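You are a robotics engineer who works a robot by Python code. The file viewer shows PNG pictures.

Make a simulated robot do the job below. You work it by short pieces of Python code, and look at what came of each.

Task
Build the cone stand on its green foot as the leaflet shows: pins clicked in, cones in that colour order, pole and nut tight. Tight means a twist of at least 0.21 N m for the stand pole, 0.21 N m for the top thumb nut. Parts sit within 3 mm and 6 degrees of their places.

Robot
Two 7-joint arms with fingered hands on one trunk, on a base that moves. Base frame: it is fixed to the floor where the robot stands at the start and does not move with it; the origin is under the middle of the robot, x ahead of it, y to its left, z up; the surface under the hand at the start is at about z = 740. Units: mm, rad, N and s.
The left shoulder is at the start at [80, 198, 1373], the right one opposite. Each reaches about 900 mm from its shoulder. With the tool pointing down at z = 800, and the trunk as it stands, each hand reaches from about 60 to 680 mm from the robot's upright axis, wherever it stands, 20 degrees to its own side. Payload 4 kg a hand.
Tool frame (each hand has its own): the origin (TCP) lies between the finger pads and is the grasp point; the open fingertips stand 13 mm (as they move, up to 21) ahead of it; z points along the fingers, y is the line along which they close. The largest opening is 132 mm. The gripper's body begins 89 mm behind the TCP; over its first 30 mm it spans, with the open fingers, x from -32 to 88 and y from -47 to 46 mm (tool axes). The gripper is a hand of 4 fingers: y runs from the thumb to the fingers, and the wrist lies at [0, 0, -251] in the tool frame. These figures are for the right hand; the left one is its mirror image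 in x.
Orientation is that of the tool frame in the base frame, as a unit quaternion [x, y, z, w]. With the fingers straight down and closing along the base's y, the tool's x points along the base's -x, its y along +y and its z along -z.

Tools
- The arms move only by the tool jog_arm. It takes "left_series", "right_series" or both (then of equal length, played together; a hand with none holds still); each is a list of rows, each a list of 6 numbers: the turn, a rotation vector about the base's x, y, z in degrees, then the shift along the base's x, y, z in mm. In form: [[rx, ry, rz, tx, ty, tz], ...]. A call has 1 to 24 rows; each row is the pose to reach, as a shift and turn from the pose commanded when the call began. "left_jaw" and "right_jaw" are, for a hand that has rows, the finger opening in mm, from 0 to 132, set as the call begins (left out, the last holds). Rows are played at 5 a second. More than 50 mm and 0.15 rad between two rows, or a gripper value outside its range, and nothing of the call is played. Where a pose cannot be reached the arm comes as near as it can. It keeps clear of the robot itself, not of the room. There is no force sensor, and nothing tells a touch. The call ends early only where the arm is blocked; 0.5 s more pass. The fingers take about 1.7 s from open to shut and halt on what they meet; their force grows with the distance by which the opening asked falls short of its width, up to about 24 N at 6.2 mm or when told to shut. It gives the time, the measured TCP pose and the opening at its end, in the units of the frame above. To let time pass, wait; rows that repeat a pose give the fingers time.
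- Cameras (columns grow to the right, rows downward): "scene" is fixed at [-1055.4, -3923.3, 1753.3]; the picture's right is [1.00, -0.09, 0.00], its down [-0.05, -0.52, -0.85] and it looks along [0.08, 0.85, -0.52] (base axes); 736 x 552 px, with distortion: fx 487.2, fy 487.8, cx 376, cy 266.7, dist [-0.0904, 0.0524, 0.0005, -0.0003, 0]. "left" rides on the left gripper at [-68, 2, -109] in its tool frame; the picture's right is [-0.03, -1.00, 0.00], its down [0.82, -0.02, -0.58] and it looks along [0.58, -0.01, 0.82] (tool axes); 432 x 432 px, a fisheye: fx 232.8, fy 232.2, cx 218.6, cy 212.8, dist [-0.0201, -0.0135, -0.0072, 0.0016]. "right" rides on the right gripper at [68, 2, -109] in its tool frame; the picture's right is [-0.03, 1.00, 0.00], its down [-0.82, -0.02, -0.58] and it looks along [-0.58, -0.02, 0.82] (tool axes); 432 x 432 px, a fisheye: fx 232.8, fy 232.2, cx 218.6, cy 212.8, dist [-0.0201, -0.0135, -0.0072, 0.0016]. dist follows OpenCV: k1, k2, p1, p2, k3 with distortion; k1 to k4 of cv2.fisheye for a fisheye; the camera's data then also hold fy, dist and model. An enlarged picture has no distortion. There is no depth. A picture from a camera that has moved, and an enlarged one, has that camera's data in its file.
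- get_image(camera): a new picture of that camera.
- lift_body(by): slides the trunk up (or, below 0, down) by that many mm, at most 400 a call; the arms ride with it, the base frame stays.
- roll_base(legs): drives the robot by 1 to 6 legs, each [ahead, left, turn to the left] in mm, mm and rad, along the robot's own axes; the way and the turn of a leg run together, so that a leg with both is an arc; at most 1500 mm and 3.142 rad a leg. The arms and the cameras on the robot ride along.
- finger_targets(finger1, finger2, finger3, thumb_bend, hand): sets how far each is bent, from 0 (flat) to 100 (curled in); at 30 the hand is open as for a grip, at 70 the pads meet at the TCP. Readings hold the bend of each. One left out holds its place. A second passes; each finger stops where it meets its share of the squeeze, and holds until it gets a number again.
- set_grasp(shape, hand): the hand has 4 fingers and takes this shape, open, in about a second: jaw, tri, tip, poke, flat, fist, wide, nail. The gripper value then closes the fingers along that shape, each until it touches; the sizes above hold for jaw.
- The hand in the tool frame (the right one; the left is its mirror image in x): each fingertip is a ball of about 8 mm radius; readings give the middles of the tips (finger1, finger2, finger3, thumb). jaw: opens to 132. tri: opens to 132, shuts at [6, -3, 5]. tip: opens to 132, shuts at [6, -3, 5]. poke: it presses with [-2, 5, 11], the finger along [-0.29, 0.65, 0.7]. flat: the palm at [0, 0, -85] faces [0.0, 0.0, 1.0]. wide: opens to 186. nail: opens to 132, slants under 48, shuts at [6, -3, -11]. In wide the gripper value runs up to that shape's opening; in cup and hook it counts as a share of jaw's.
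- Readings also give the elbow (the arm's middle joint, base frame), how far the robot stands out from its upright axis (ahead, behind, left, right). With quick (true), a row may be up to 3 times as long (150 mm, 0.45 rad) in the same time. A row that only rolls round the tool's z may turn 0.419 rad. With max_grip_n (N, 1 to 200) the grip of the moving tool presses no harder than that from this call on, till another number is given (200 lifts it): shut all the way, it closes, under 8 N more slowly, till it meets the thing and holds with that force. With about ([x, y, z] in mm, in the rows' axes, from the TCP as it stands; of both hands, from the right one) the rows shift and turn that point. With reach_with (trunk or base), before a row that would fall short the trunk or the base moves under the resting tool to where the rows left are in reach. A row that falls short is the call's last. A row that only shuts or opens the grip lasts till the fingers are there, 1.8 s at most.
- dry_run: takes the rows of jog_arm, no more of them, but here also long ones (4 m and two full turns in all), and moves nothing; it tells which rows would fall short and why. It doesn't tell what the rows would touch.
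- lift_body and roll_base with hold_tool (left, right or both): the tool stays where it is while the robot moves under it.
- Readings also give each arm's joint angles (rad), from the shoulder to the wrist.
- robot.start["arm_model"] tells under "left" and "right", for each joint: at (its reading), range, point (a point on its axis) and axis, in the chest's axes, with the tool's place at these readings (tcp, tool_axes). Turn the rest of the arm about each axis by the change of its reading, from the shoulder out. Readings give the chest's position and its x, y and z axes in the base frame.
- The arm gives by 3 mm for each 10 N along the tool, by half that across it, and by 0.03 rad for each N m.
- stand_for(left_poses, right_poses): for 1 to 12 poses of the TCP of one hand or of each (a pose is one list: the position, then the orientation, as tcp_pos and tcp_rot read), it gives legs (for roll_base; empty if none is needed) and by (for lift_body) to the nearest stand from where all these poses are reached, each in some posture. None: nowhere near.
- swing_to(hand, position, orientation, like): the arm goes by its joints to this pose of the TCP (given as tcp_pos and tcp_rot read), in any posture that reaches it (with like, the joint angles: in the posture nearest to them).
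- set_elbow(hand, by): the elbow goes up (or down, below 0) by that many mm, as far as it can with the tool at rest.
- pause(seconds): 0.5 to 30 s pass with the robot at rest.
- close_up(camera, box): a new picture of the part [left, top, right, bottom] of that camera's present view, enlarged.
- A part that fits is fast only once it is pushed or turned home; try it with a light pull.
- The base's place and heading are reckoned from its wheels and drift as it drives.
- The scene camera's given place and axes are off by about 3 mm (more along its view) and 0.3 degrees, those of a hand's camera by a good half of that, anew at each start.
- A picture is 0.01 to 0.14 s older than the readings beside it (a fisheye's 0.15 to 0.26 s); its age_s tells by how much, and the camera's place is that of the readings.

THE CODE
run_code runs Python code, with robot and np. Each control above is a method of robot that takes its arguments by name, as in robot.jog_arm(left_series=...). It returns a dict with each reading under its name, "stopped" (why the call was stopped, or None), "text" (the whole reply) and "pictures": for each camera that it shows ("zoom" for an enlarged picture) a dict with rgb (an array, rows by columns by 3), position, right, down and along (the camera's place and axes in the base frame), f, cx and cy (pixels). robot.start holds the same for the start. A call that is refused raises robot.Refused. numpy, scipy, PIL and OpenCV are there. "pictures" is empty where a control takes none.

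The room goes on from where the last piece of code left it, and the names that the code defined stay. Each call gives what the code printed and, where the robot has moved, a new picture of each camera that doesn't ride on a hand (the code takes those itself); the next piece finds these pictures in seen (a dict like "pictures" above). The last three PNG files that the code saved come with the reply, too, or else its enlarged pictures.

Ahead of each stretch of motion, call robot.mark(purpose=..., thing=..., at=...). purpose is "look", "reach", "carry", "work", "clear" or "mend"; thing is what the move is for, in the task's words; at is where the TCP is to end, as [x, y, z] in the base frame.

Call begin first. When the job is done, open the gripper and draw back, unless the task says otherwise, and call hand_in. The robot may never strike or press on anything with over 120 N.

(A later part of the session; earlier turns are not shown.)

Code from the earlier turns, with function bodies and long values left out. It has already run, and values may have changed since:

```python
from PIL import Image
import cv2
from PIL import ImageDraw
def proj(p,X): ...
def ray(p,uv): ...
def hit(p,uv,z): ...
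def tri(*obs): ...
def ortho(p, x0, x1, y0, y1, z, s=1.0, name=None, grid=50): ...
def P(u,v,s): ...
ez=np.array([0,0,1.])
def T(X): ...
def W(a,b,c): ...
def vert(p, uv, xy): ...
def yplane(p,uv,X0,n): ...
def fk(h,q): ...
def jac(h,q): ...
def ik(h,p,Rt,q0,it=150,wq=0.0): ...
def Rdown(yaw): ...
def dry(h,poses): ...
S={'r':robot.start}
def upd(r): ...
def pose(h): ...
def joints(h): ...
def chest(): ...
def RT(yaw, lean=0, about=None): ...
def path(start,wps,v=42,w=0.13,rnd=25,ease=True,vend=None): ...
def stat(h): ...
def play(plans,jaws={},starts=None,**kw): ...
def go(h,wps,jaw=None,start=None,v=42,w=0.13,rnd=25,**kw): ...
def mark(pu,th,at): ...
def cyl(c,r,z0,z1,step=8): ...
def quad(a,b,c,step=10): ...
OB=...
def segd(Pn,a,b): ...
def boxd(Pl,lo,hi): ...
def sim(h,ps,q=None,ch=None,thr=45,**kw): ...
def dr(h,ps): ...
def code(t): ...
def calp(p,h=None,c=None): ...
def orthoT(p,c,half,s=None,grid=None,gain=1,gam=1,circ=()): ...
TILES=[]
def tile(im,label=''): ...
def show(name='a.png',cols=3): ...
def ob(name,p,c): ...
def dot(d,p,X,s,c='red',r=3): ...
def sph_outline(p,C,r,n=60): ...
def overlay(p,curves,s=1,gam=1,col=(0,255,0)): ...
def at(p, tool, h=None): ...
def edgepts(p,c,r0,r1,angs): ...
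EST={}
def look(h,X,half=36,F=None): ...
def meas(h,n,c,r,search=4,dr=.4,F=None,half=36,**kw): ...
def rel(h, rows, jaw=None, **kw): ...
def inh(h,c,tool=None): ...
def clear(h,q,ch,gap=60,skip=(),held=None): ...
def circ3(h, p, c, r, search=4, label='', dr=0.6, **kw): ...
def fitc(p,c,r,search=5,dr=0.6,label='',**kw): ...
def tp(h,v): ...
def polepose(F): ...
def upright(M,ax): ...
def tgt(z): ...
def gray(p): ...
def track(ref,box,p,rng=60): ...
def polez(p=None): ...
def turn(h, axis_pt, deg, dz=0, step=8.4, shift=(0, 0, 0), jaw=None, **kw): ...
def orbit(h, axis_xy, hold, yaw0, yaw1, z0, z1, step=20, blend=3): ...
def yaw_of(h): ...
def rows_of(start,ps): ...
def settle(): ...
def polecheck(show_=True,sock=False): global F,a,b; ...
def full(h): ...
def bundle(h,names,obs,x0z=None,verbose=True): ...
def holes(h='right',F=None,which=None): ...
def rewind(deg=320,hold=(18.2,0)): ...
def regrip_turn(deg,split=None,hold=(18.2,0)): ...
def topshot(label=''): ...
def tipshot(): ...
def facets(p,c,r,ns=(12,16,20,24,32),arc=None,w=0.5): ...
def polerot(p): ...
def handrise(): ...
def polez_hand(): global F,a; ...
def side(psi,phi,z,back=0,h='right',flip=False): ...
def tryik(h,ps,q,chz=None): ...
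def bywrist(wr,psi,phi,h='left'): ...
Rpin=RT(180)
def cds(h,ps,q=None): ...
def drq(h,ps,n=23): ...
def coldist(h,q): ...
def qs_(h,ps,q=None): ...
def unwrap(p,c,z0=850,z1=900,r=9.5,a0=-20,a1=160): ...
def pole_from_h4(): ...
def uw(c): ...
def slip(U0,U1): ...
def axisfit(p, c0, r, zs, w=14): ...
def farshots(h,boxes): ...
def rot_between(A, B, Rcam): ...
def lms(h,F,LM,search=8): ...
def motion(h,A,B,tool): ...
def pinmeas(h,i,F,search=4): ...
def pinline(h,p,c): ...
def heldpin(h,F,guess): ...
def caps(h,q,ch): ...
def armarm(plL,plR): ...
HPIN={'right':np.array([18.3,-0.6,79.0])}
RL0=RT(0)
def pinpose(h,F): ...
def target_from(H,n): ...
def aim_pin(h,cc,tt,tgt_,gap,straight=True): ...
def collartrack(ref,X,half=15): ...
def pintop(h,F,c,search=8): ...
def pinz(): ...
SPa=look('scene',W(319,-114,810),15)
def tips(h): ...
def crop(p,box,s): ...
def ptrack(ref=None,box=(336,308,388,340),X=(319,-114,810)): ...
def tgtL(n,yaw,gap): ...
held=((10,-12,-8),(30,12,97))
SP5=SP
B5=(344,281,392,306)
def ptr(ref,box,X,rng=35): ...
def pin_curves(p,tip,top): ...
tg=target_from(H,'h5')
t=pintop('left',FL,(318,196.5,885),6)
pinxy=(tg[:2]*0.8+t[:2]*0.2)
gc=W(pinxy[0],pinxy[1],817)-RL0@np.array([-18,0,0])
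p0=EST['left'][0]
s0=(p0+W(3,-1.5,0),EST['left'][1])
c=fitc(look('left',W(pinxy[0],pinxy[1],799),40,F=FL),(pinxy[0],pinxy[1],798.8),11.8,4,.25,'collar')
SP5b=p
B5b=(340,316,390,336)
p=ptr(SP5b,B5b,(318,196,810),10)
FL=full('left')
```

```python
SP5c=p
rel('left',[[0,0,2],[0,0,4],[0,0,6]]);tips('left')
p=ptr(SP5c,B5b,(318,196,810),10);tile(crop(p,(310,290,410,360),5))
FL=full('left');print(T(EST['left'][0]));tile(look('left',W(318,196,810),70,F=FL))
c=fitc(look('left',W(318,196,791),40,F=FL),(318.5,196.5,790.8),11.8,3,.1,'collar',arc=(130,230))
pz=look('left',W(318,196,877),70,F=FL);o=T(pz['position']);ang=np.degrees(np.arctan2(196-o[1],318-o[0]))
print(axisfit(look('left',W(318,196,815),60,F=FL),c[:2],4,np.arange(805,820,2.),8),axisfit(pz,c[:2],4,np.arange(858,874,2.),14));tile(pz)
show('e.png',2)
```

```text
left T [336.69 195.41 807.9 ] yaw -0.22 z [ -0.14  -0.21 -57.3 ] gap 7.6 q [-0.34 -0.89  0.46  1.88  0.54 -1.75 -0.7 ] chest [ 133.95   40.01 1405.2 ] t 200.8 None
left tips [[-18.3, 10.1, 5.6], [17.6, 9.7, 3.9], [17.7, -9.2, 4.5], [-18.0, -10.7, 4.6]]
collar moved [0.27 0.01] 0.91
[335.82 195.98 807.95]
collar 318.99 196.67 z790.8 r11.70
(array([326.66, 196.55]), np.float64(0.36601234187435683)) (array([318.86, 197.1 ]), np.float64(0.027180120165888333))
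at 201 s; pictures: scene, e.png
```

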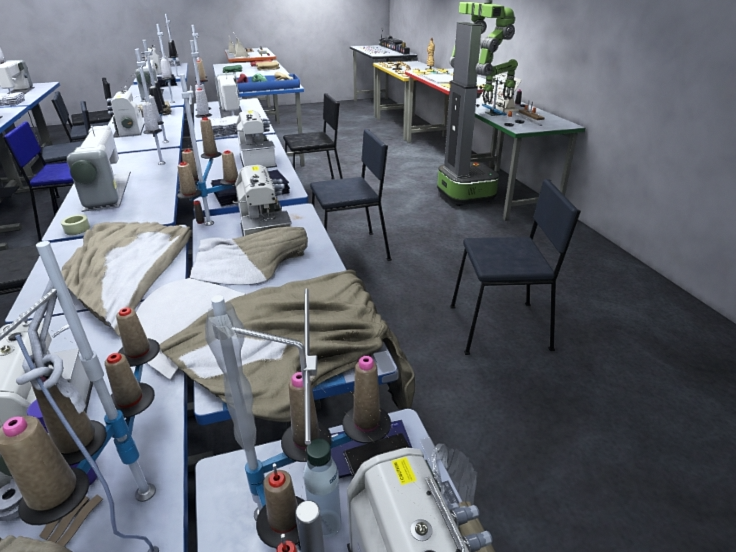

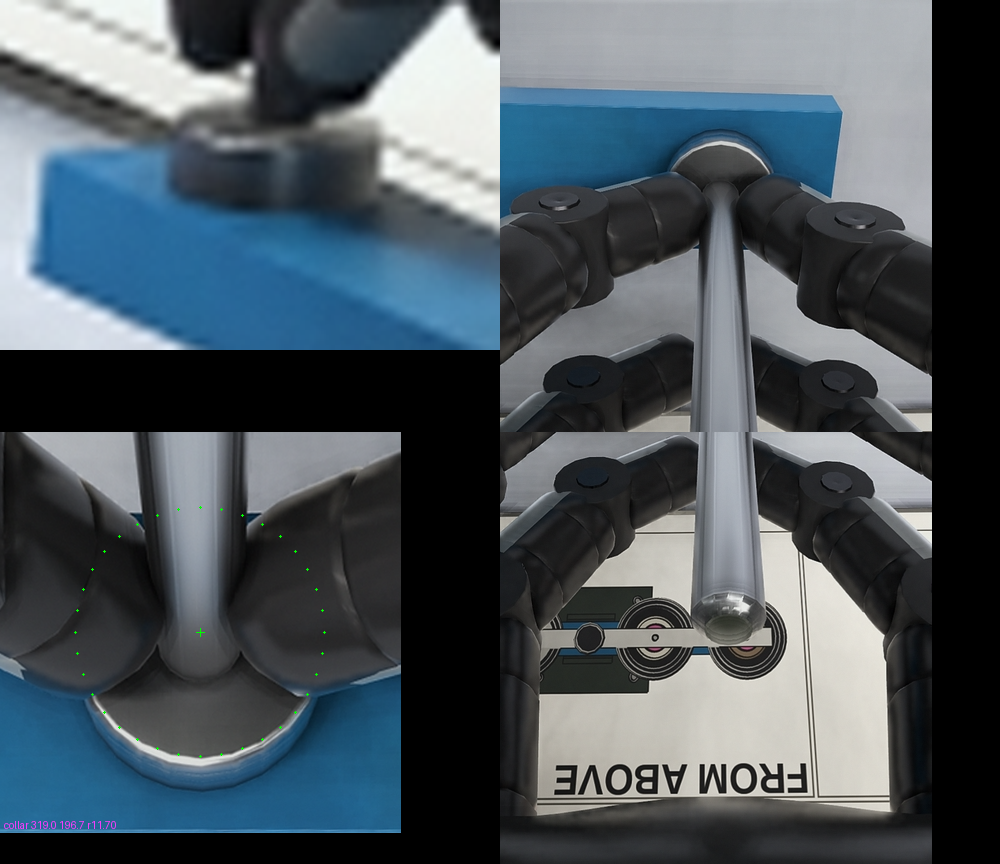

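```python
OB['pin5s']=cyl((318.9,196.7),4,784,878.5)
g3=W(598.8,-38,842.5)-RL0@np.array([-18,0,5])
rel('left',[[0,0,-2]],jaw=22)
if S['r']['left_finger_gap']<15: rel('left',[[0,0,0]],jaw=22)
tips('left')
s0=pose('left')
wps=[(W(337,196.5,905),RL0),(W(435,110,915),None),(W(450,0,910),None),(g3+W(-10,0,50),None),(g3+ez*24,None)]
pl=path(s0,wps,rnd=25,v=46)
sim('left',pl,gap=22);armarm(pl,[pose('right')]);cds('left',pl)
```

```text
left T [337.35 194.24 807.7 ] yaw -0.22 z [ -0.14  -0.21 -57.3 ] gap 10.3 q [-0.34 -0.88  0.46  1.88  0.54 -1.75 -0.7 ] chest [ 134.17   40.06 1405.2 ] t 202.0 None
left T [337.03 194.21 807.5 ] yaw -0.22 z [ -0.14  -0.21 -57.3 ] gap 21.8 q [-0.34 -0.88  0.45  1.88  0.54 -1.75 -0.7 ] chest [ 134.15   39.97 1405.2 ] t 202.8 None
left tips [[-18.2, 18.2, 5.2], [17.6, 19.6, 4.9], [18.5, -17.8, 5.7], [-18.7, -18.3, 4.2]]
left 14 rows; ik err 0.0 q [-0.6   0.26  0.48  0.89  0.66 -1.98 -0.32] {'leaflet': (29, 'fing', 9), 'pole': (25, 'cam', 6), 'pin2': (19, 'fing', 13), 'pin3': (9, 'fing', 13), 'bar': (30, 'fing', 0), 'pin5s': (3, 'fing', 0)}
arm-arm (54, 8)
column 115 0
at 203 s; pictures: scene
```

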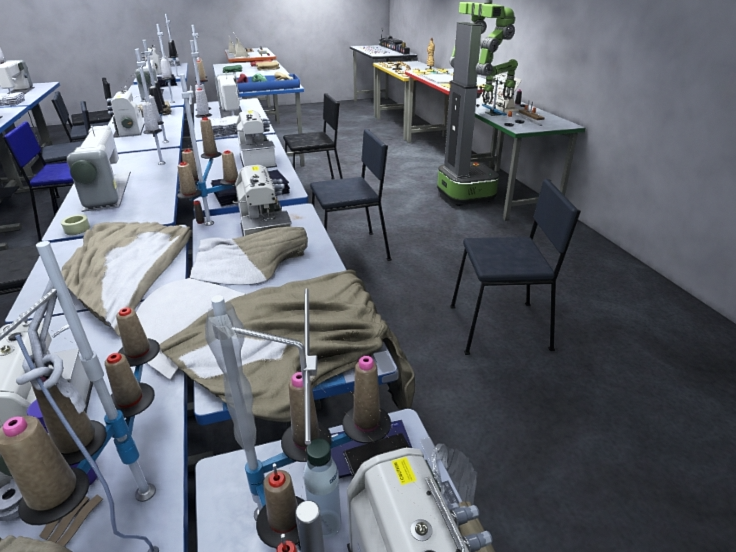

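```python
wps=[(W(345,196.5,840),RL0),(W(390,194,885),None),(W(437,110,910),None),(W(452,0,910),None),(g3+W(-15,0,48),None),(g3+ez*24,None)]
pl=path(s0,wps,rnd=22,v=46)
sim('left',pl,gap=22);armarm(pl,[pose('right')])
mark('reach','pin',g3)
play({'left':pl},starts={'left':s0})
FL=full('left');c3=meas('left','pin2col',(599,-38,767.3),11.75,F=FL,search=4,half=24,dr=.2);t3=pintop('left',FL,(c3[0],c3[1],853),4)
F=full('right');c1=fitc(look('right',W(319,-114,791),26,F=F),(319.4,-114,790.8),11.8,5,.25,'collar');t1=pintop('right',F,(316,-114.5,876.5),6)
show('e.png',4)
```

```text
left 13 rows; ik err 0.0 q [-0.6   0.26  0.47  0.9   0.66 -1.99 -0.32] {'leaflet': (30, 'fing', 8), 'pole': (29, 'cam', 5), 'pin2': (19, 'fing', 12), 'pin3': (9, 'fing', 12), 'bar': (28, 'fing', 0), 'pin5s': (5, 'fing', 0)}
arm-arm (51, 7)
left T [616.73 -36.47 870.5 ] yaw 0.36 z [ -0.1    0.13 -57.3 ] gap 21.7 q [-0.6   0.23  0.53  0.85  0.65 -1.97 -0.32] chest [ 135.64   40.65 1406.2 ] t 206.4 None
camera/readings differ [-1.77  2.39  2.73]
pin2col 598.06 -36.74 z767.3 r11.75
top 598.07 -36.39 z853.0 r4.00
collar 319.43 -113.99 z790.8 r11.77
top 317.91 -113.46 z876.5 r4.00
at 207 s; pictures: scene, e.png
```

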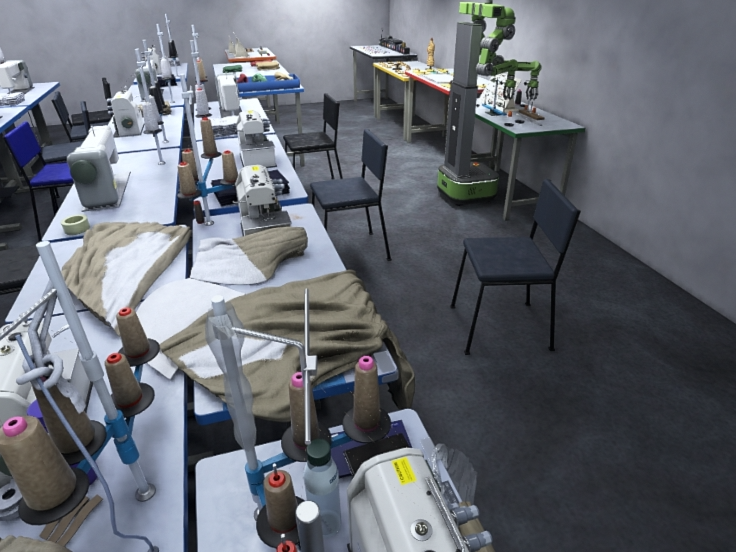

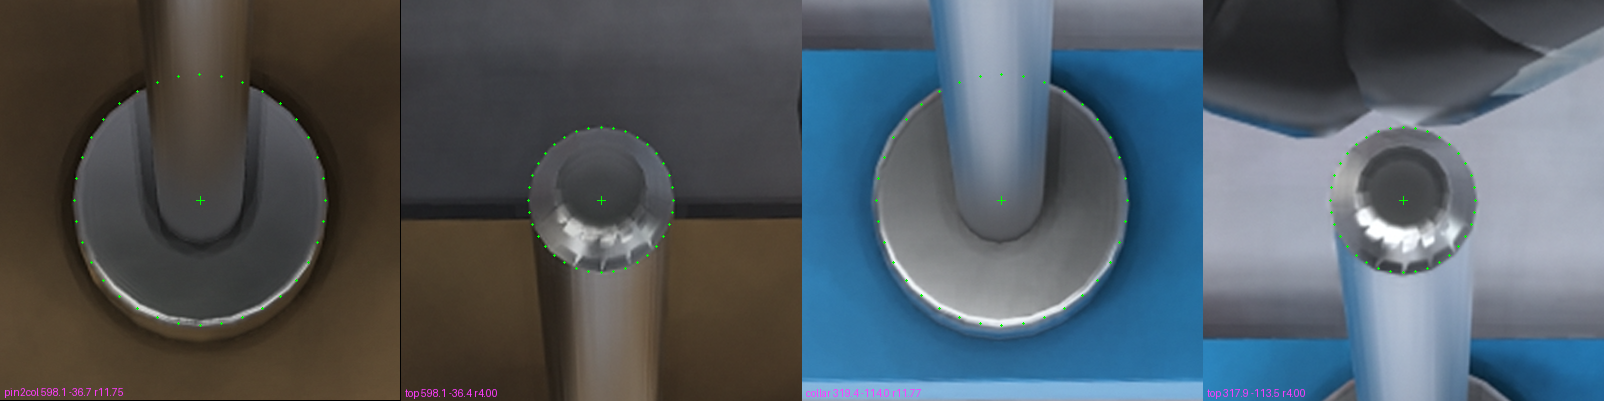

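```python
gc=W(c1[0],c1[1],811)-Rpin@np.array([18,0,0])
pl=path(EST['right'],[(gc+ez*70,Rpin),(gc,Rpin)],v=24,rnd=10)
sim('right',pl+[(gc-ez*8,Rpin)],gap=24);cds('right',pl)
mark('mend','pin',gc-ez*7)
rel('right',[[0,0,0]],jaw=24);tips('right')
play({'right':pl},starts={'right':EST['right']})
F=full('right');c=fitc(look('right',W(319,-114,791),40,F=F),(319.4,-114,790.8),11.8,5,.25,'collar');print(inh('right',c));tile(look('right',W(319,-114,805),70,F=F));show('e.png')
```

```text
right 7 rows; ik err 0.3 q [-0.33 -0.87  0.43  1.88  2.61  1.73  1.38] {'bar': (4, 'fing', 6), 'or1': (44, 'fing', 6), 'pin1s': (6, 'fing', 1)}
column 116 0
right T [ 340.85 -114.58  902.7 ] yaw -179.99 z [ -0.09   1.28 -57.29] gap 22.8 q [-0.28 -1.04  0.64  2.09  2.46  2.08  1.15] chest [ 135.54   40.67 1406.2 ] t 207.9 None
right tips [[18.5, 18.8, 4.7], [-18.4, 18.8, 5.3], [-17.5, -20.3, 4.9], [17.8, -18.7, 5.1]]
right T [ 337.4  -115.33  812.3 ] yaw -179.99 z [ -0.01  -0.11 -57.3 ] gap 23.0 q [-0.33 -0.87  0.41  1.94  2.59  1.77  1.36] chest [ 134.97   39.98 1403.2 ] t 209.5 None
collar 320.89 -114.19 z790.8 r11.70
[16.5   1.01 21.82]
at 210 s; pictures: scene, e.png
```

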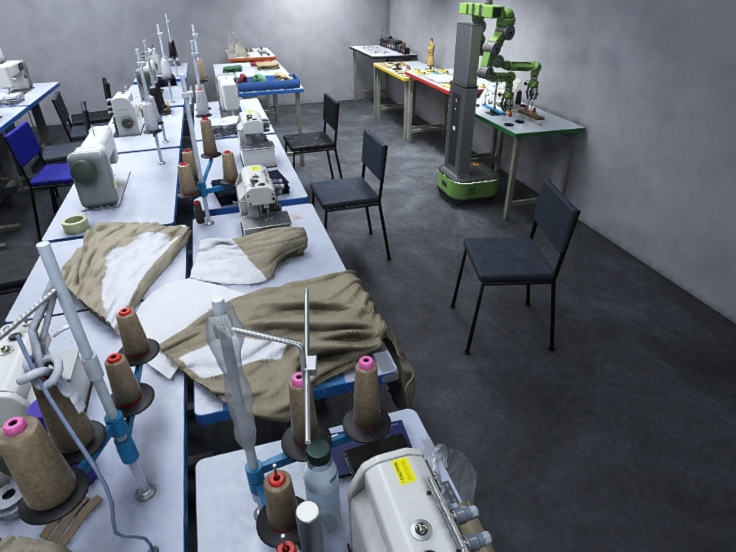

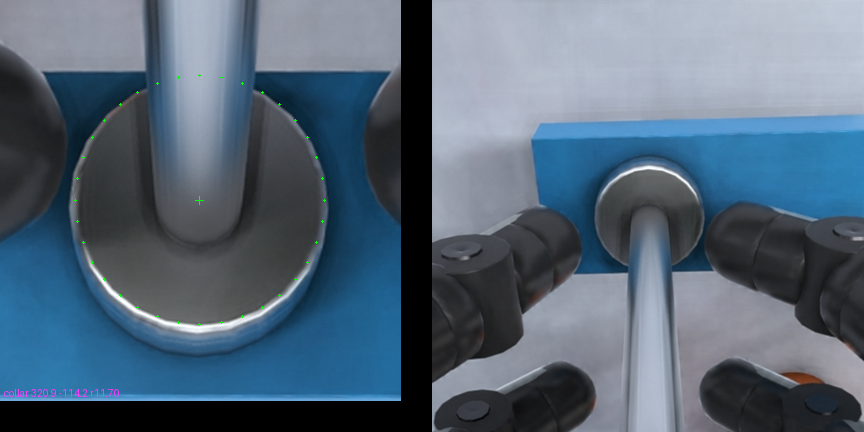

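```python
rel('right',[[1.0,1.0,-2]],jaw=7)
if S['r']['right_finger_gap']>10: rel('right',[[0,0,0]],jaw=7)
tips('right')
rel('right',[[0,0,-5],[0,0,-9],[0,0,-13],[0,0,-17.5]]);tips('right')
B1=(338,318,388,338)
pA=ptr(SPa,B1,(319,-114,810),10);tile(crop(pA,(310,290,410,360),5))
rel('right',[[0,0,7],[0,0,12.5],[0,0,15],[0,0,17.5]]);tips('right')
p=ptr(pA,B1,(319,-114,810),10);tile(crop(p,(310,290,410,360),5));show('e.png')
```

```text
right T [ 336.98 -115.84  809.4 ] yaw -179.99 z [  0.1   -0.13 -57.3 ] gap 9.5 q [-0.34 -0.87  0.4   1.93  2.59  1.76  1.37] chest [ 135.07   39.96 1403.2 ] t 210.7 None
right tips [[17.6, 13.8, 4.5], [-18.0, 13.8, 5.3], [-18.7, -13.2, 5.0], [18.5, -12.4, 4.8]]
right T [ 338.   -113.62  802.1 ] yaw -179.77 z [ -0.27  -0.32 -57.3 ] gap 12.3 q [-0.34 -0.84  0.39  1.9   2.59  1.76  1.37] chest [ 134.7    41.48 1403.9 ] t 212.0 None
right tips [[18.2, 7.9, 1.3], [-18.1, 5.1, 2.1], [-18.0, -5.4, 2.7], [17.9, -12.3, 3.0]]
collar moved [-0.01  0.24] 0.76
right T [ 336.13 -114.62  807.6 ] yaw -179.88 z [  0.21  -0.14 -57.3 ] gap 6.6 q [-0.35 -0.87  0.39  1.93  2.6   1.75  1.38] chest [ 136.19   40.83 1403.4 ] t 213.4 None
right tips [[17.8, 8.1, 4.5], [-18.2, 5.9, 3.0], [-17.6, -6.2, 3.2], [17.5, -11.1, 5.2]]
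collar moved [-0.68 -0.13] 0.90
at 213 s; pictures: scene, e.png
```

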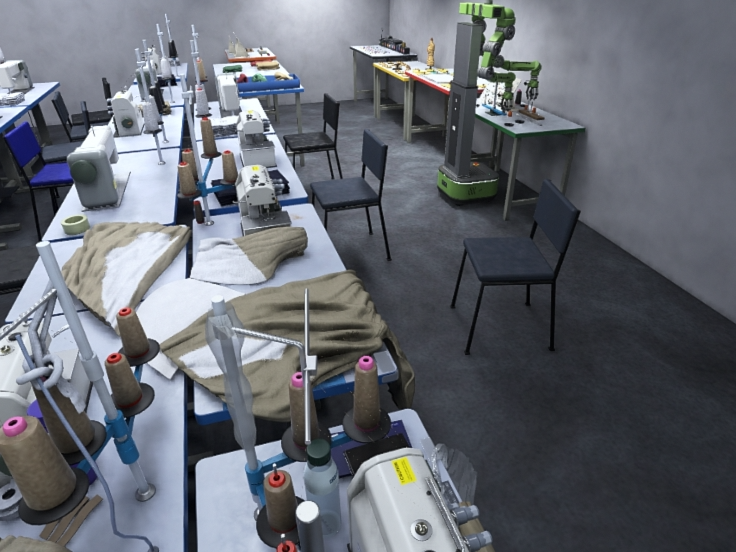

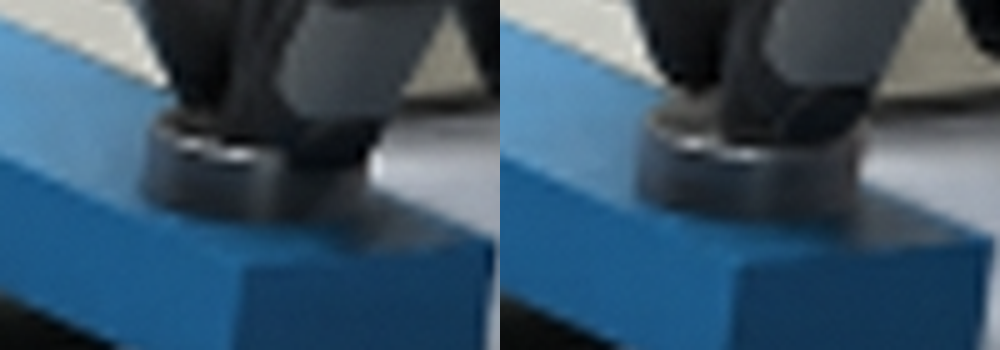

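```python
mark('clear','pin',pose('right')[0])
rel('right',[[0,0,-1],[0,0,-1],[0,0,-1]],jaw=22);tips('right')
FL=full('left');c3=meas('left','pin2col',(599,-38,767.3),11.75,F=FL,search=4,half=24,dr=.2);t3=pintop('left',FL,(c3[0],c3[1],853),4);TILES.clear()
g3=W(t3[0]-.5,t3[1],841)-RL0@np.array([-18,0,5])
mark('reach','pin',g3)
go('left',[(g3,RL0)],start=EST['left'],v=14)
FL=full('left');t=pintop('left',FL,(598,-37,853),4);print('pinch',tp('left',[-18,0,5]),inh('left',t));tile(look('left',W(599,-37,850),50,F=FL));show('e.png')
```

```text
right T [ 335.23 -113.6   808.9 ] yaw -179.88 z [  0.1   -0.13 -57.3 ] gap 20.7 q [-0.34 -0.87  0.4   1.93  2.6   1.76  1.37] chest [ 135.7    40.94 1403.4 ] t 214.5 None
right tips [[18.0, 16.8, 5.3], [-18.0, 15.9, 5.0], [-17.8, -16.7, 5.0], [17.8, -17.7, 5.1]]
pin2col 597.99 -36.45 z767.3 r11.79
top 598.11 -36.08 z853.0 r4.00
left T [617.17 -38.62 846.1 ] yaw -0.22 z [ -0.09   0.24 -57.3 ] gap 21.7 q [-0.61  0.27  0.5   0.77  0.59 -1.86 -0.38] chest [ 135.8    40.92 1403.4 ] t 216.4 None
top 597.98 -36.49 z853.0 r4.00
pinch [598.21 -37.81 840.84] [-18.26  -1.36  -7.16]
at 217 s; pictures: scene, e.png
```

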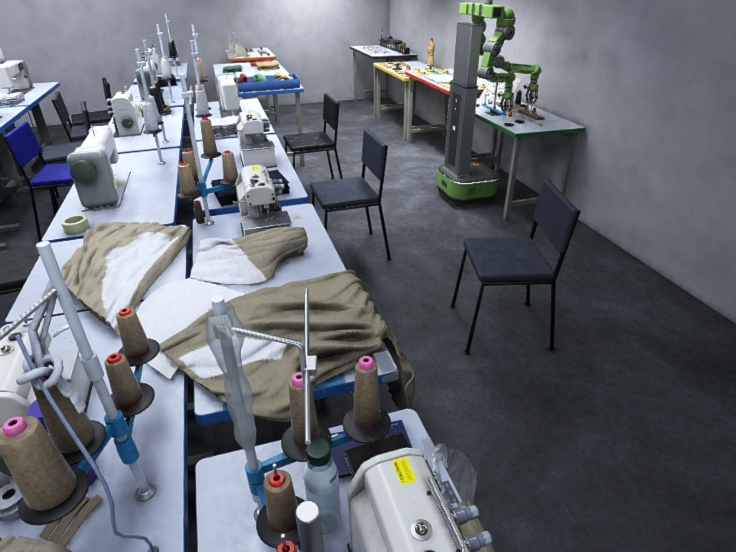

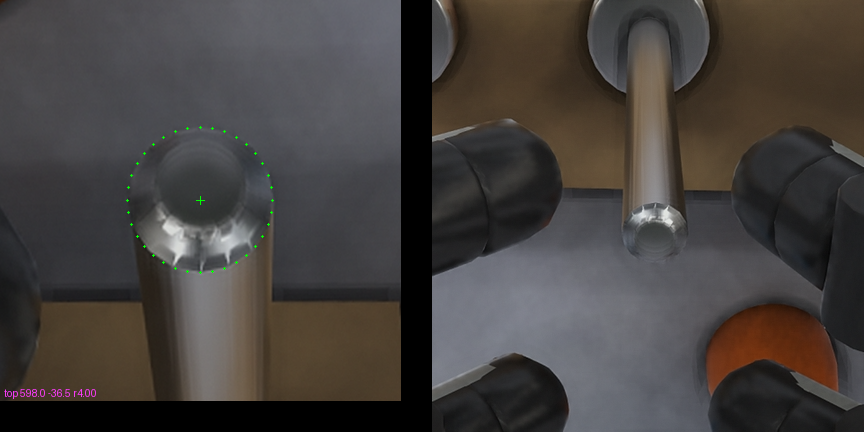

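```python
rel('left',[[0,0.8,0],[0,0.8,0],[0,0.8,0]],jaw=6.5);tips('left')
FL=full('left');t=pintop('left',FL,(598,-37,853),4);print(inh('left',t));tips('left')
c=meas('left','pin2col',(599,-38,767.3),11.75,F=FL,search=4,half=24,dr=.2);HPIN['left']=inh('left',c);print(HPIN['left']);show('e.png')
eL=tgtL('h4',40,7);print(T(eL[0]))
s0=EST['left']
wps=[(s0[0]+ez*42,None),(W(560,-25,900),RL0),(W(450,0,905),RT(8)),(W(435,95,905),RT(25)),(eL[0]+W(20,5,12),RT(40)),eL]
pl=[(s0[0]+ez*7,s0[1]),(s0[0]+ez*18,s0[1])]+path((s0[0]+ez*18,s0[1]),wps,rnd=26,v=38)
q=sim('left',pl,gap=8,held=held,skip=('pin3',));qs_('left',pl);armarm(pl,[pose('right')])
pl2=pl+[(eL[0]-ez*z,eL[1]) for z in (30,60,85)];q=sim('left',pl2,gap=22,skip=('pin3',));dr('left',pl2);
```

```text
left T [618.76 -38.37 844.8 ] yaw -0.22 z [ -0.09   0.24 -57.3 ] gap 6.4 q [-0.6   0.27  0.5   0.77  0.59 -1.86 -0.38] chest [ 135.8    40.92 1403.4 ] t 218.4 None
left tips [[-17.7, 10.2, 4.5], [18.7, 6.2, 2.6], [18.3, -7.2, 2.8], [-18.2, -10.8, 4.1]]
camera/readings differ [-2.72  3.57  0.79]
top 598.11 -35.84 z853.0 r4.00
[-19.22  -0.71  -7.65]
left tips [[-18.3, 10.5, 4.8], [18.4, 8.2, 4.0], [18.0, -9.3, 4.2], [-17.4, -10.3, 5.2]]
pin2col 598.06 -36.55 z767.3 r11.77
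[-19.04   0.3   78.05]
[332.89 118.46 886.85]
left 15 rows; ik err 0.2 q [-0.79 -1.11  0.97  1.76  0.66 -1.99  0.57] {'leaflet': (30, 'fing', 5), 'pole': (3, 'cam', 11), 'pin2': (15, 'fing', 0), 'bar': (6, 'held', 14), 'pin5s': (40, 'fing', 14)}
-0.60/0.25/177 -0.60/0.24/176 -0.61/0.19/171 -0.63/0.07/159 -0.66/-0.08/148 -0.69/-0.23/144 -0.73/-0.37/144 -0.76/-0.50/148 -0.73/-0.61/144 -0.66/-0.72/140 -0.61/-0.82/138 -0.62/-0.94/138 -0.68/-1.04/151 -0.75/-1.09/162 -0.79/-1.11/159
arm-arm (45, 7)
left 18 rows; ik err 0.2 q [-0.79 -0.94  0.78  1.59  0.52 -1.71  0.44] {'leaflet': (28, 'fing', 5), 'pole': (3, 'cam', 11), 'pin2': (11, 'fing', 0), 'bar': (3, 'fing', 17), 'pin5s': (16, 'fing', 16)}
every row is in reach
at 219 s; pictures: scene, e.png
```

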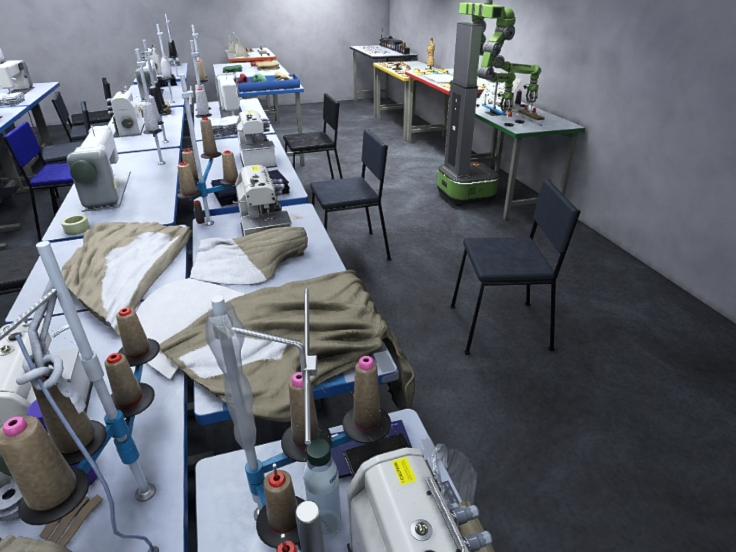

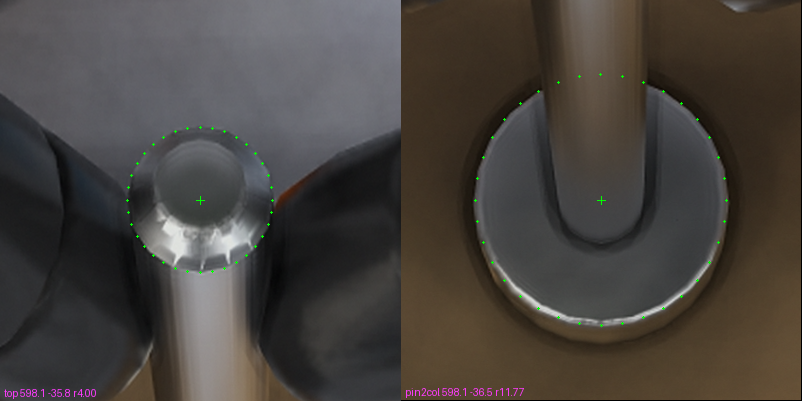

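```python
def clr(h,P,q=None,**kw):
    ch=chest();q,e,_=ik(h,ch[1].T@(P[0]-ch[0]),ch[1].T@P[1],joints(h) if q is None else q);return q,e,clear(h,q,ch,**kw)
for yw in (20,30,35,40,45):
    e_=tgtL('h4',yw,7);o=[]
    for dz in (0,85):
        q_,e,c=clr('left',(e_[0]-ez*dz,e_[1]),q,gap=22);o.append({k:(round(v[0]),v[1]) for k,v in c.items() if k in('pole','pin5s')})
    print(yw,o)
eL=tgtL('h4',35,7)
wps=[(s0[0]+ez*42,None),(W(560,-25,900),RL0),(W(452,0,908),RT(8)),(W(432,128,908),RT(22)),(eL[0]+W(25,14,15),RT(30)),eL]
pl=[(s0[0]+ez*7,s0[1]),(s0[0]+ez*18,s0[1])]+path((s0[0]+ez*18,s0[1]),wps,rnd=24,v=38)
q=sim('left',pl,gap=8,held=held,skip=('pin3',));cds('left',pl);armarm(pl,[pose('right')])
```

```text
20 [{'pole': (7, 'body'), 'pin5s': (45, 'fing')}, {'pole': (4, 'wrist'), 'pin5s': (23, 'fing')}]
30 [{'pole': (10, 'body'), 'pin5s': (40, 'fing')}, {'pole': (6, 'wrist'), 'pin5s': (17, 'fing')}]
35 [{'pole': (13, 'body'), 'pin5s': (38, 'fing')}, {'pole': (8, 'wrist'), 'pin5s': (16, 'fing')}]
40 [{'pole': (17, 'body'), 'pin5s': (36, 'fing')}, {'pole': (9, 'wrist'), 'pin5s': (16, 'fing')}]
45 [{'pole': (19, 'cam'), 'pin5s': (35, 'fing')}, {'pole': (10, 'wrist'), 'pin5s': (17, 'fing')}]
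left 15 rows; ik err 0.2 q [-0.79 -1.09  0.96  1.77  0.66 -2.    0.49] {'leaflet': (29, 'held', 9), 'pole': (13, 'body', 14), 'pin2': (15, 'fing', 0), 'bar': (6, 'held', 14), 'pin5s': (42, 'fing', 14)}
column 131 10
arm-arm (47, 6)
at 219 s; pictures: none, as the robot has not moved
```

```python
eL=tgtL('h4',45,7)
wps=[(s0[0]+ez*42,None),(W(560,-25,900),RL0),(W(452,0,908),RT(8)),(W(430,138,908),RT(25)),(eL[0]+W(22,24,18),RT(38)),eL]
pl=[(s0[0]+ez*7,s0[1]),(s0[0]+ez*18,s0[1])]+path((s0[0]+ez*18,s0[1]),wps,rnd=24,v=38)
q=sim('left',pl,gap=8,held=held,skip=('pin3',))
mark('carry','pin',eL[0])
play({'left':pl},starts={'left':s0});tips('left');del OB['pin3']
FL=full('left');cc,tt=pinpose('left',FL);print(inh('left',cc),inh('left',tt));tile(FL);SP=look('scene',W(318,106,810),15);tile(SP);show('e.png',2)
```

```text
left 16 rows; ik err 0.2 q [-0.79 -1.12  0.98  1.76  0.65 -1.98  0.66] {'leaflet': (29, 'held', 9), 'pole': (19, 'cam', 15), 'pin2': (15, 'fing', 0), 'bar': (6, 'held', 15), 'pin5s': (38, 'fing', 14)}
left T [328.03 120.57 888.1 ] yaw 44.64 z [  0.38   0.35 -57.3 ] gap 6.6 q [-0.82 -1.17  1.03  1.73  0.63 -1.95  0.66] chest [ 135.08   41.81 1404.1 ] t 222.6 None
left tips [[-18.0, 10.9, 5.7], [17.7, 10.9, 5.0], [18.6, -11.0, 5.1], [-17.4, -10.3, 5.2]]
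collar 315.57 109.63 z810.1 r11.86
top 311.70 105.89 z895.6 r4.00
[-17.24   0.13  78.06] [-22.1    0.08  -7.47]
at 223 s; pictures: scene, e.png
```

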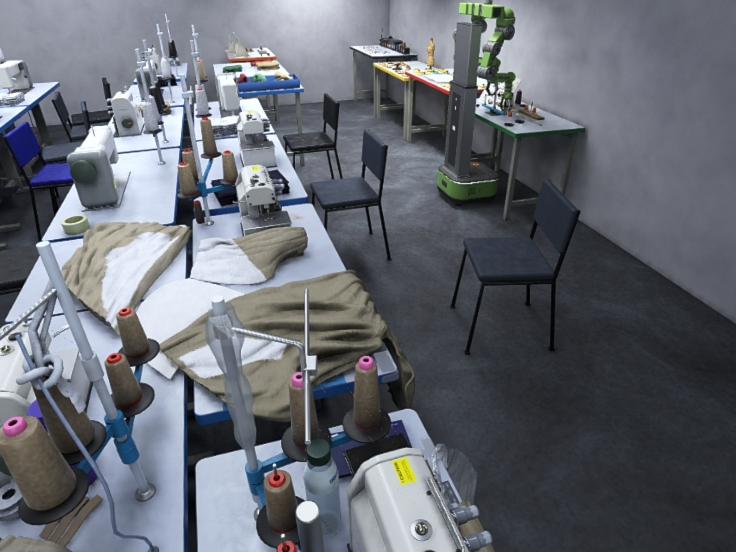

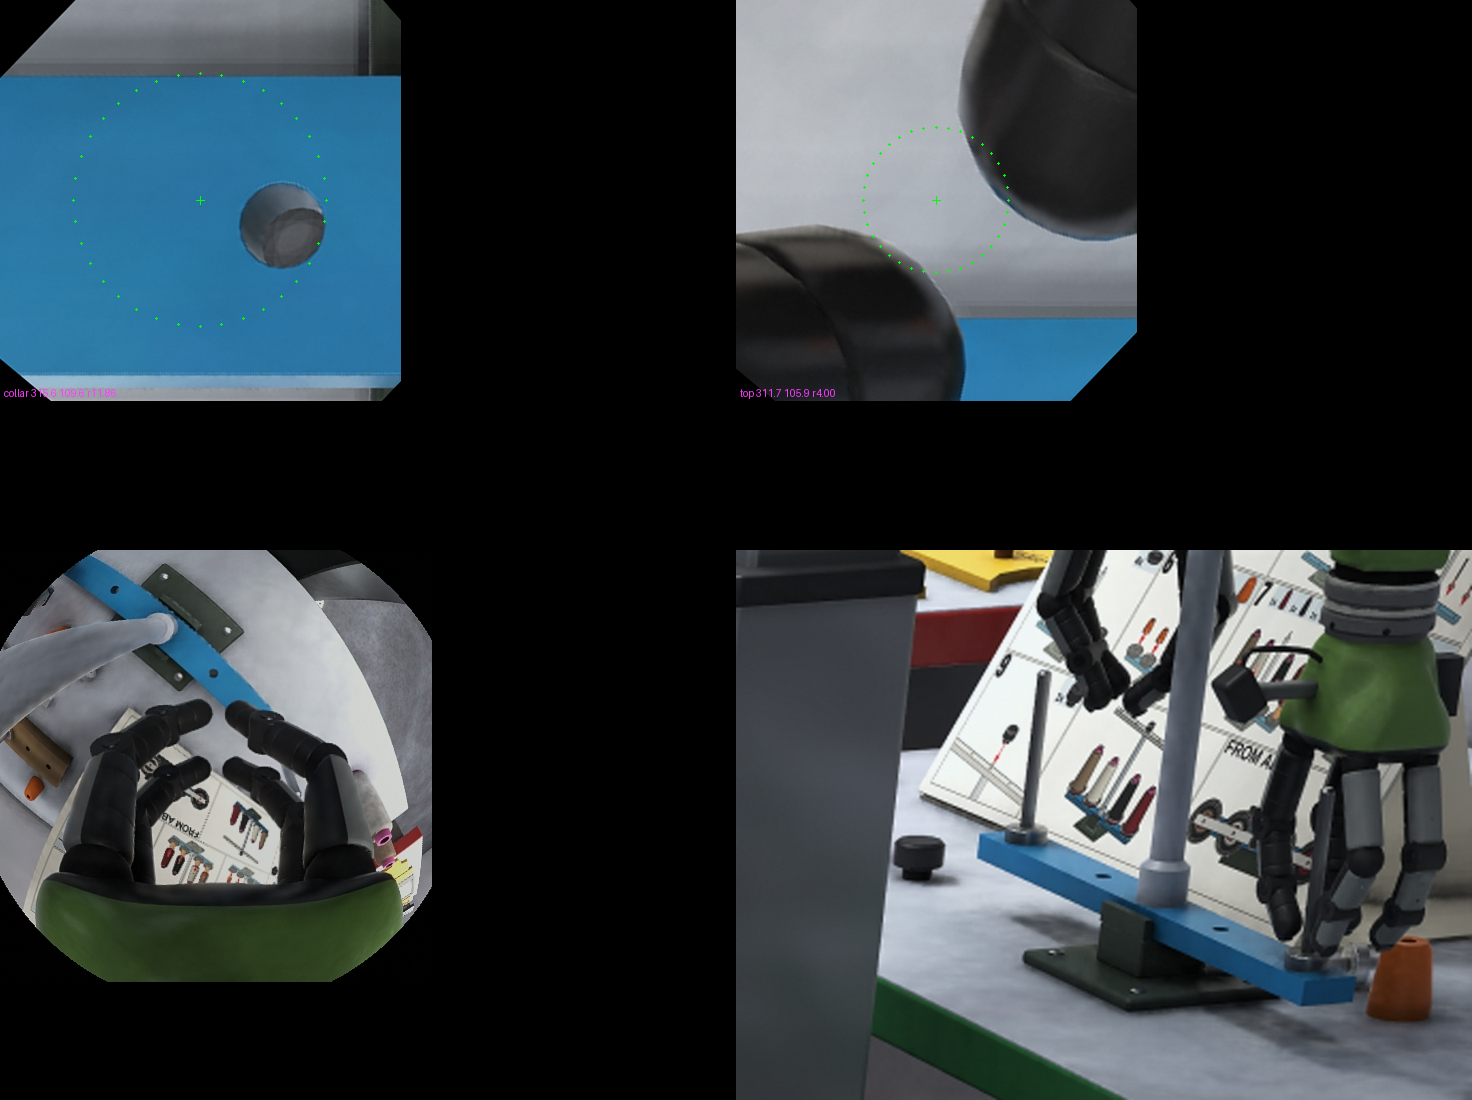

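```python
FL=full('left');F=full('right')
tile(look('left',W(430,0,750),70,F=FL));tile(F);tile(look('scene',W(430,0,760),15));tile(orthoT(look('left',W(430,0,750),80,F=FL),(440,-10,745),110,grid=20));show('e.png',2)
```

```text
at 223 s; pictures: e.png
```

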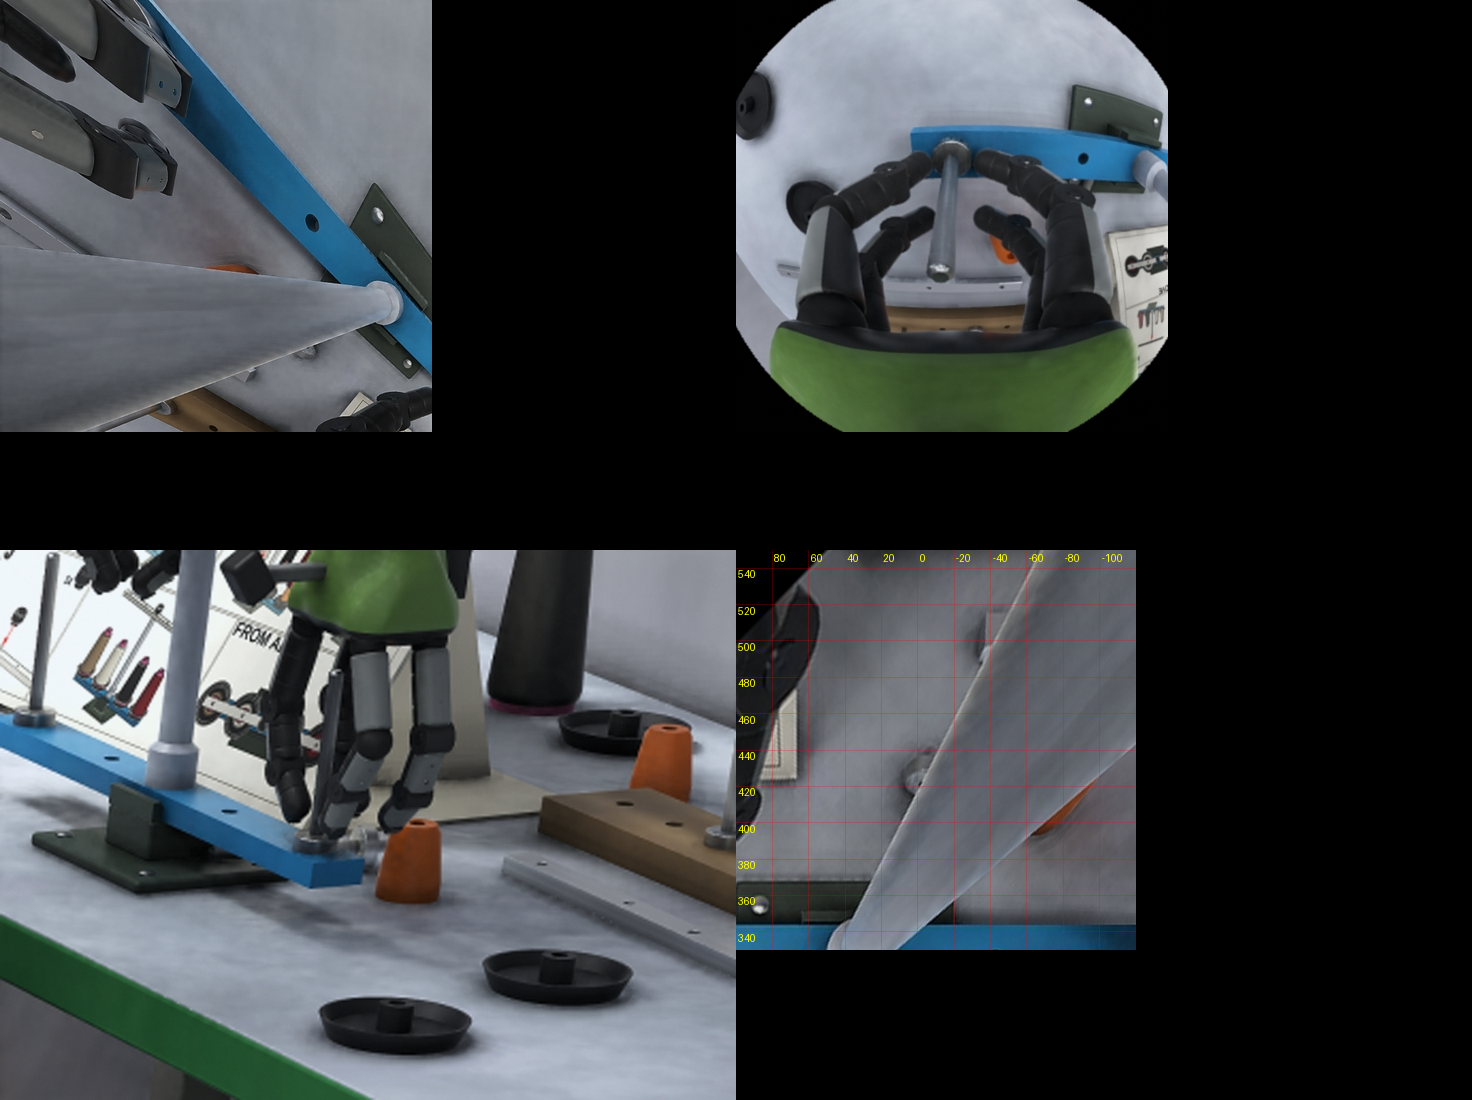

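```python
s0=pose('right')
wps=[(W(343,-114,842),Rpin),(W(392,-112,890),None),(W(440,-90,905),RT(165))]
pl=path(s0,wps,rnd=20,v=40);sim('right',pl,gap=22);armarm([pose('left')],pl)
mark('mend','pin',wps[-1][0])
play({'right':pl},starts={'right':s0})
F=full('right');tile(F);pz=look('right',W(440,-30,745),80,F=F);tile(pz);tile(orthoT(pz,(440,-30,746),80,grid=20));tile(look('scene',W(430,0,760),15));show('e.png',2)
```

```text
right 7 rows; ik err 0.1 q [-0.28 -0.69  0.7   1.83  2.27  2.35  1.24] {'bar': (25, 'fing', 0), 'pin1s': (5, 'fing', 0)}
arm-arm (114, 1)
right T [441.34 -90.01 903.  ] yaw 164.63 z [ -0.03   0.36 -57.3 ] gap 22.9 q [-0.28 -0.68  0.69  1.84  2.28  2.35  1.25] chest [ 135.39   42.25 1404.1 ] t 225.5 None
at 226 s; pictures: scene, e.png
```

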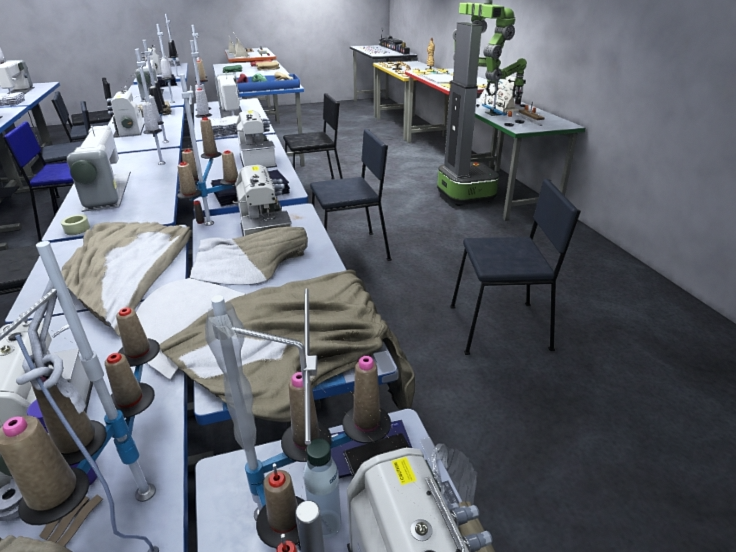

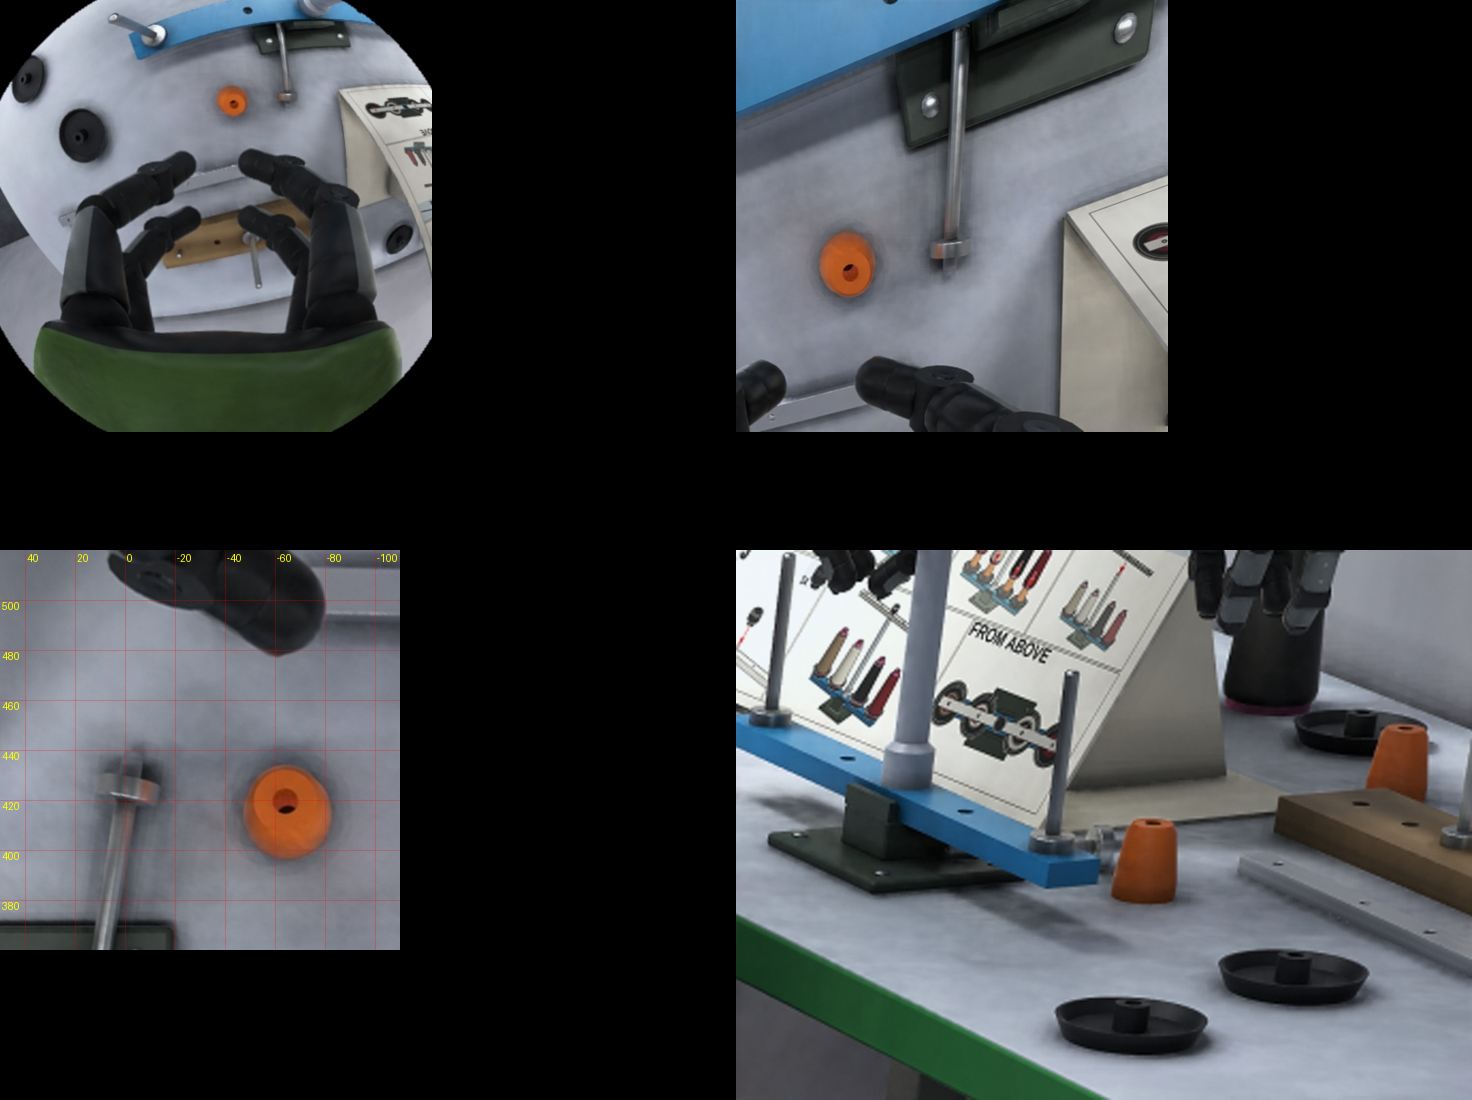

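```python
pz=look('right',W(385,5,751),60,F=F)
tile(orthoT(pz,(385,5,751.5),62,s=5,grid=10,gam=.8))
o1=meas('right','or1',(414,-64,781),4.4,F=F,search=5);
# finger outline in the plane x=+18 of the tool
def planeview(h,F,x,s=4):
    ys=np.arange(-90,90,1/s);zs=np.arange(-95,25,1/s);Y,Z=np.meshgrid(ys,zs)
    P=F['tool'][0]+np.stack([np.full_like(Y,x),Y,Z],-1)@F['tool'][1].T
    uv=proj(F,P).astype(np.float32);a=cv2.remap(F['rgb'],uv[...,0],uv[...,1],cv2.INTER_CUBIC);a=(255*(a/255.)**.6).astype(np.uint8)
    im=Image.fromarray(a);d=ImageDraw.Draw(im,'RGBA')
    for y in range(-80,90,10): d.line([((y+90)*s,0),((y+90)*s,im.height)],fill=(255,0,0,70));d.text(((y+90)*s+2,2),str(y),fill=(255,255,0,255))
    for z in range(-90,25,10): d.line([(0,(z+95)*s),(im.width,(z+95)*s)],fill=(255,0,0,70));d.text((2,(z+95)*s),str(z),fill=(255,255,0,255))
    return im
tile(planeview('right',F,18));tips('right');print([k for k in S['r'] if 'right' in k]);print(S['r']['text'])
p=look('scene',W(385,0,755),15);tile(crop(p,(250,220,480,330),3));show('e.png',2)
```

```text
or1 414.29 -64.79 z781.0 r4.44
right tips [[18.0, 19.8, 5.9], [-18.5, 18.7, 4.9], [-18.9, -18.6, 5.2], [17.8, -19.3, 4.6]]
['right_tcp_pos', 'right_tcp_rot', 'right_finger_gap', 'right_shape', 'right_bend', 'right_fingertips', 'right_joint angles', 'right_elbow']
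time: 226.0
left_tcp_pos: [293.4, 190.9, 888.0]
left_tcp_rot: [0.877, 0.48, 0.002, -0.001]
left_finger_gap: 6.6
left_shape: jaw
left_bend: [68.0, 68.0, 68.0, 68.0]
left_fingertips: [[-18.0, 10.9, 5.7], [17.7, 10.9, 5.0], [18.6, -11.0, 5.1], [-17.4, -10.3, 5.2]]
left_joint angles: [-0.812, -1.164, 1.03, 1.733, 0.63, -1.951, 0.653]
left_elbow: [36.2, 356.7, 1167.8]
right_tcp_pos: [450.4, 10.5, 903.1]
right_tcp_rot: [0.022, 1.0, 0.003, -0.001]
right_finger_gap: 22.9
right_shape: jaw
right_bend: [64.0, 63.0, 64.0, 63.0]
right_fingertips: [[18.0, 19.8, 5.9], [-18.5, 18.7, 4.9], [-18.9, -18.6, 5.2], [17.8, -19.3, 4.6]]
right_joint angles: [-0.276, -0.681, 0.693, 1.836, 2.276, 2.346, 1.246]
right_elbow: [183.3, -138.9, 1106.8]
trunk travel left (down, up): [-813.0, 27.0]
robot x, y, heading: [121.6, 68.3, 0.222]
stands out: [366.0, 275.0, 392.0, 293.0]
chest position: [122.6, 71.3, 1404.1]
chest axes: [[0.9745, 0.2242, -0.0002], [-0.2242, 0.9745, -0.0002], [0.0001, 0.0002, 1.0]]
at 226 s; pictures: e.png
```

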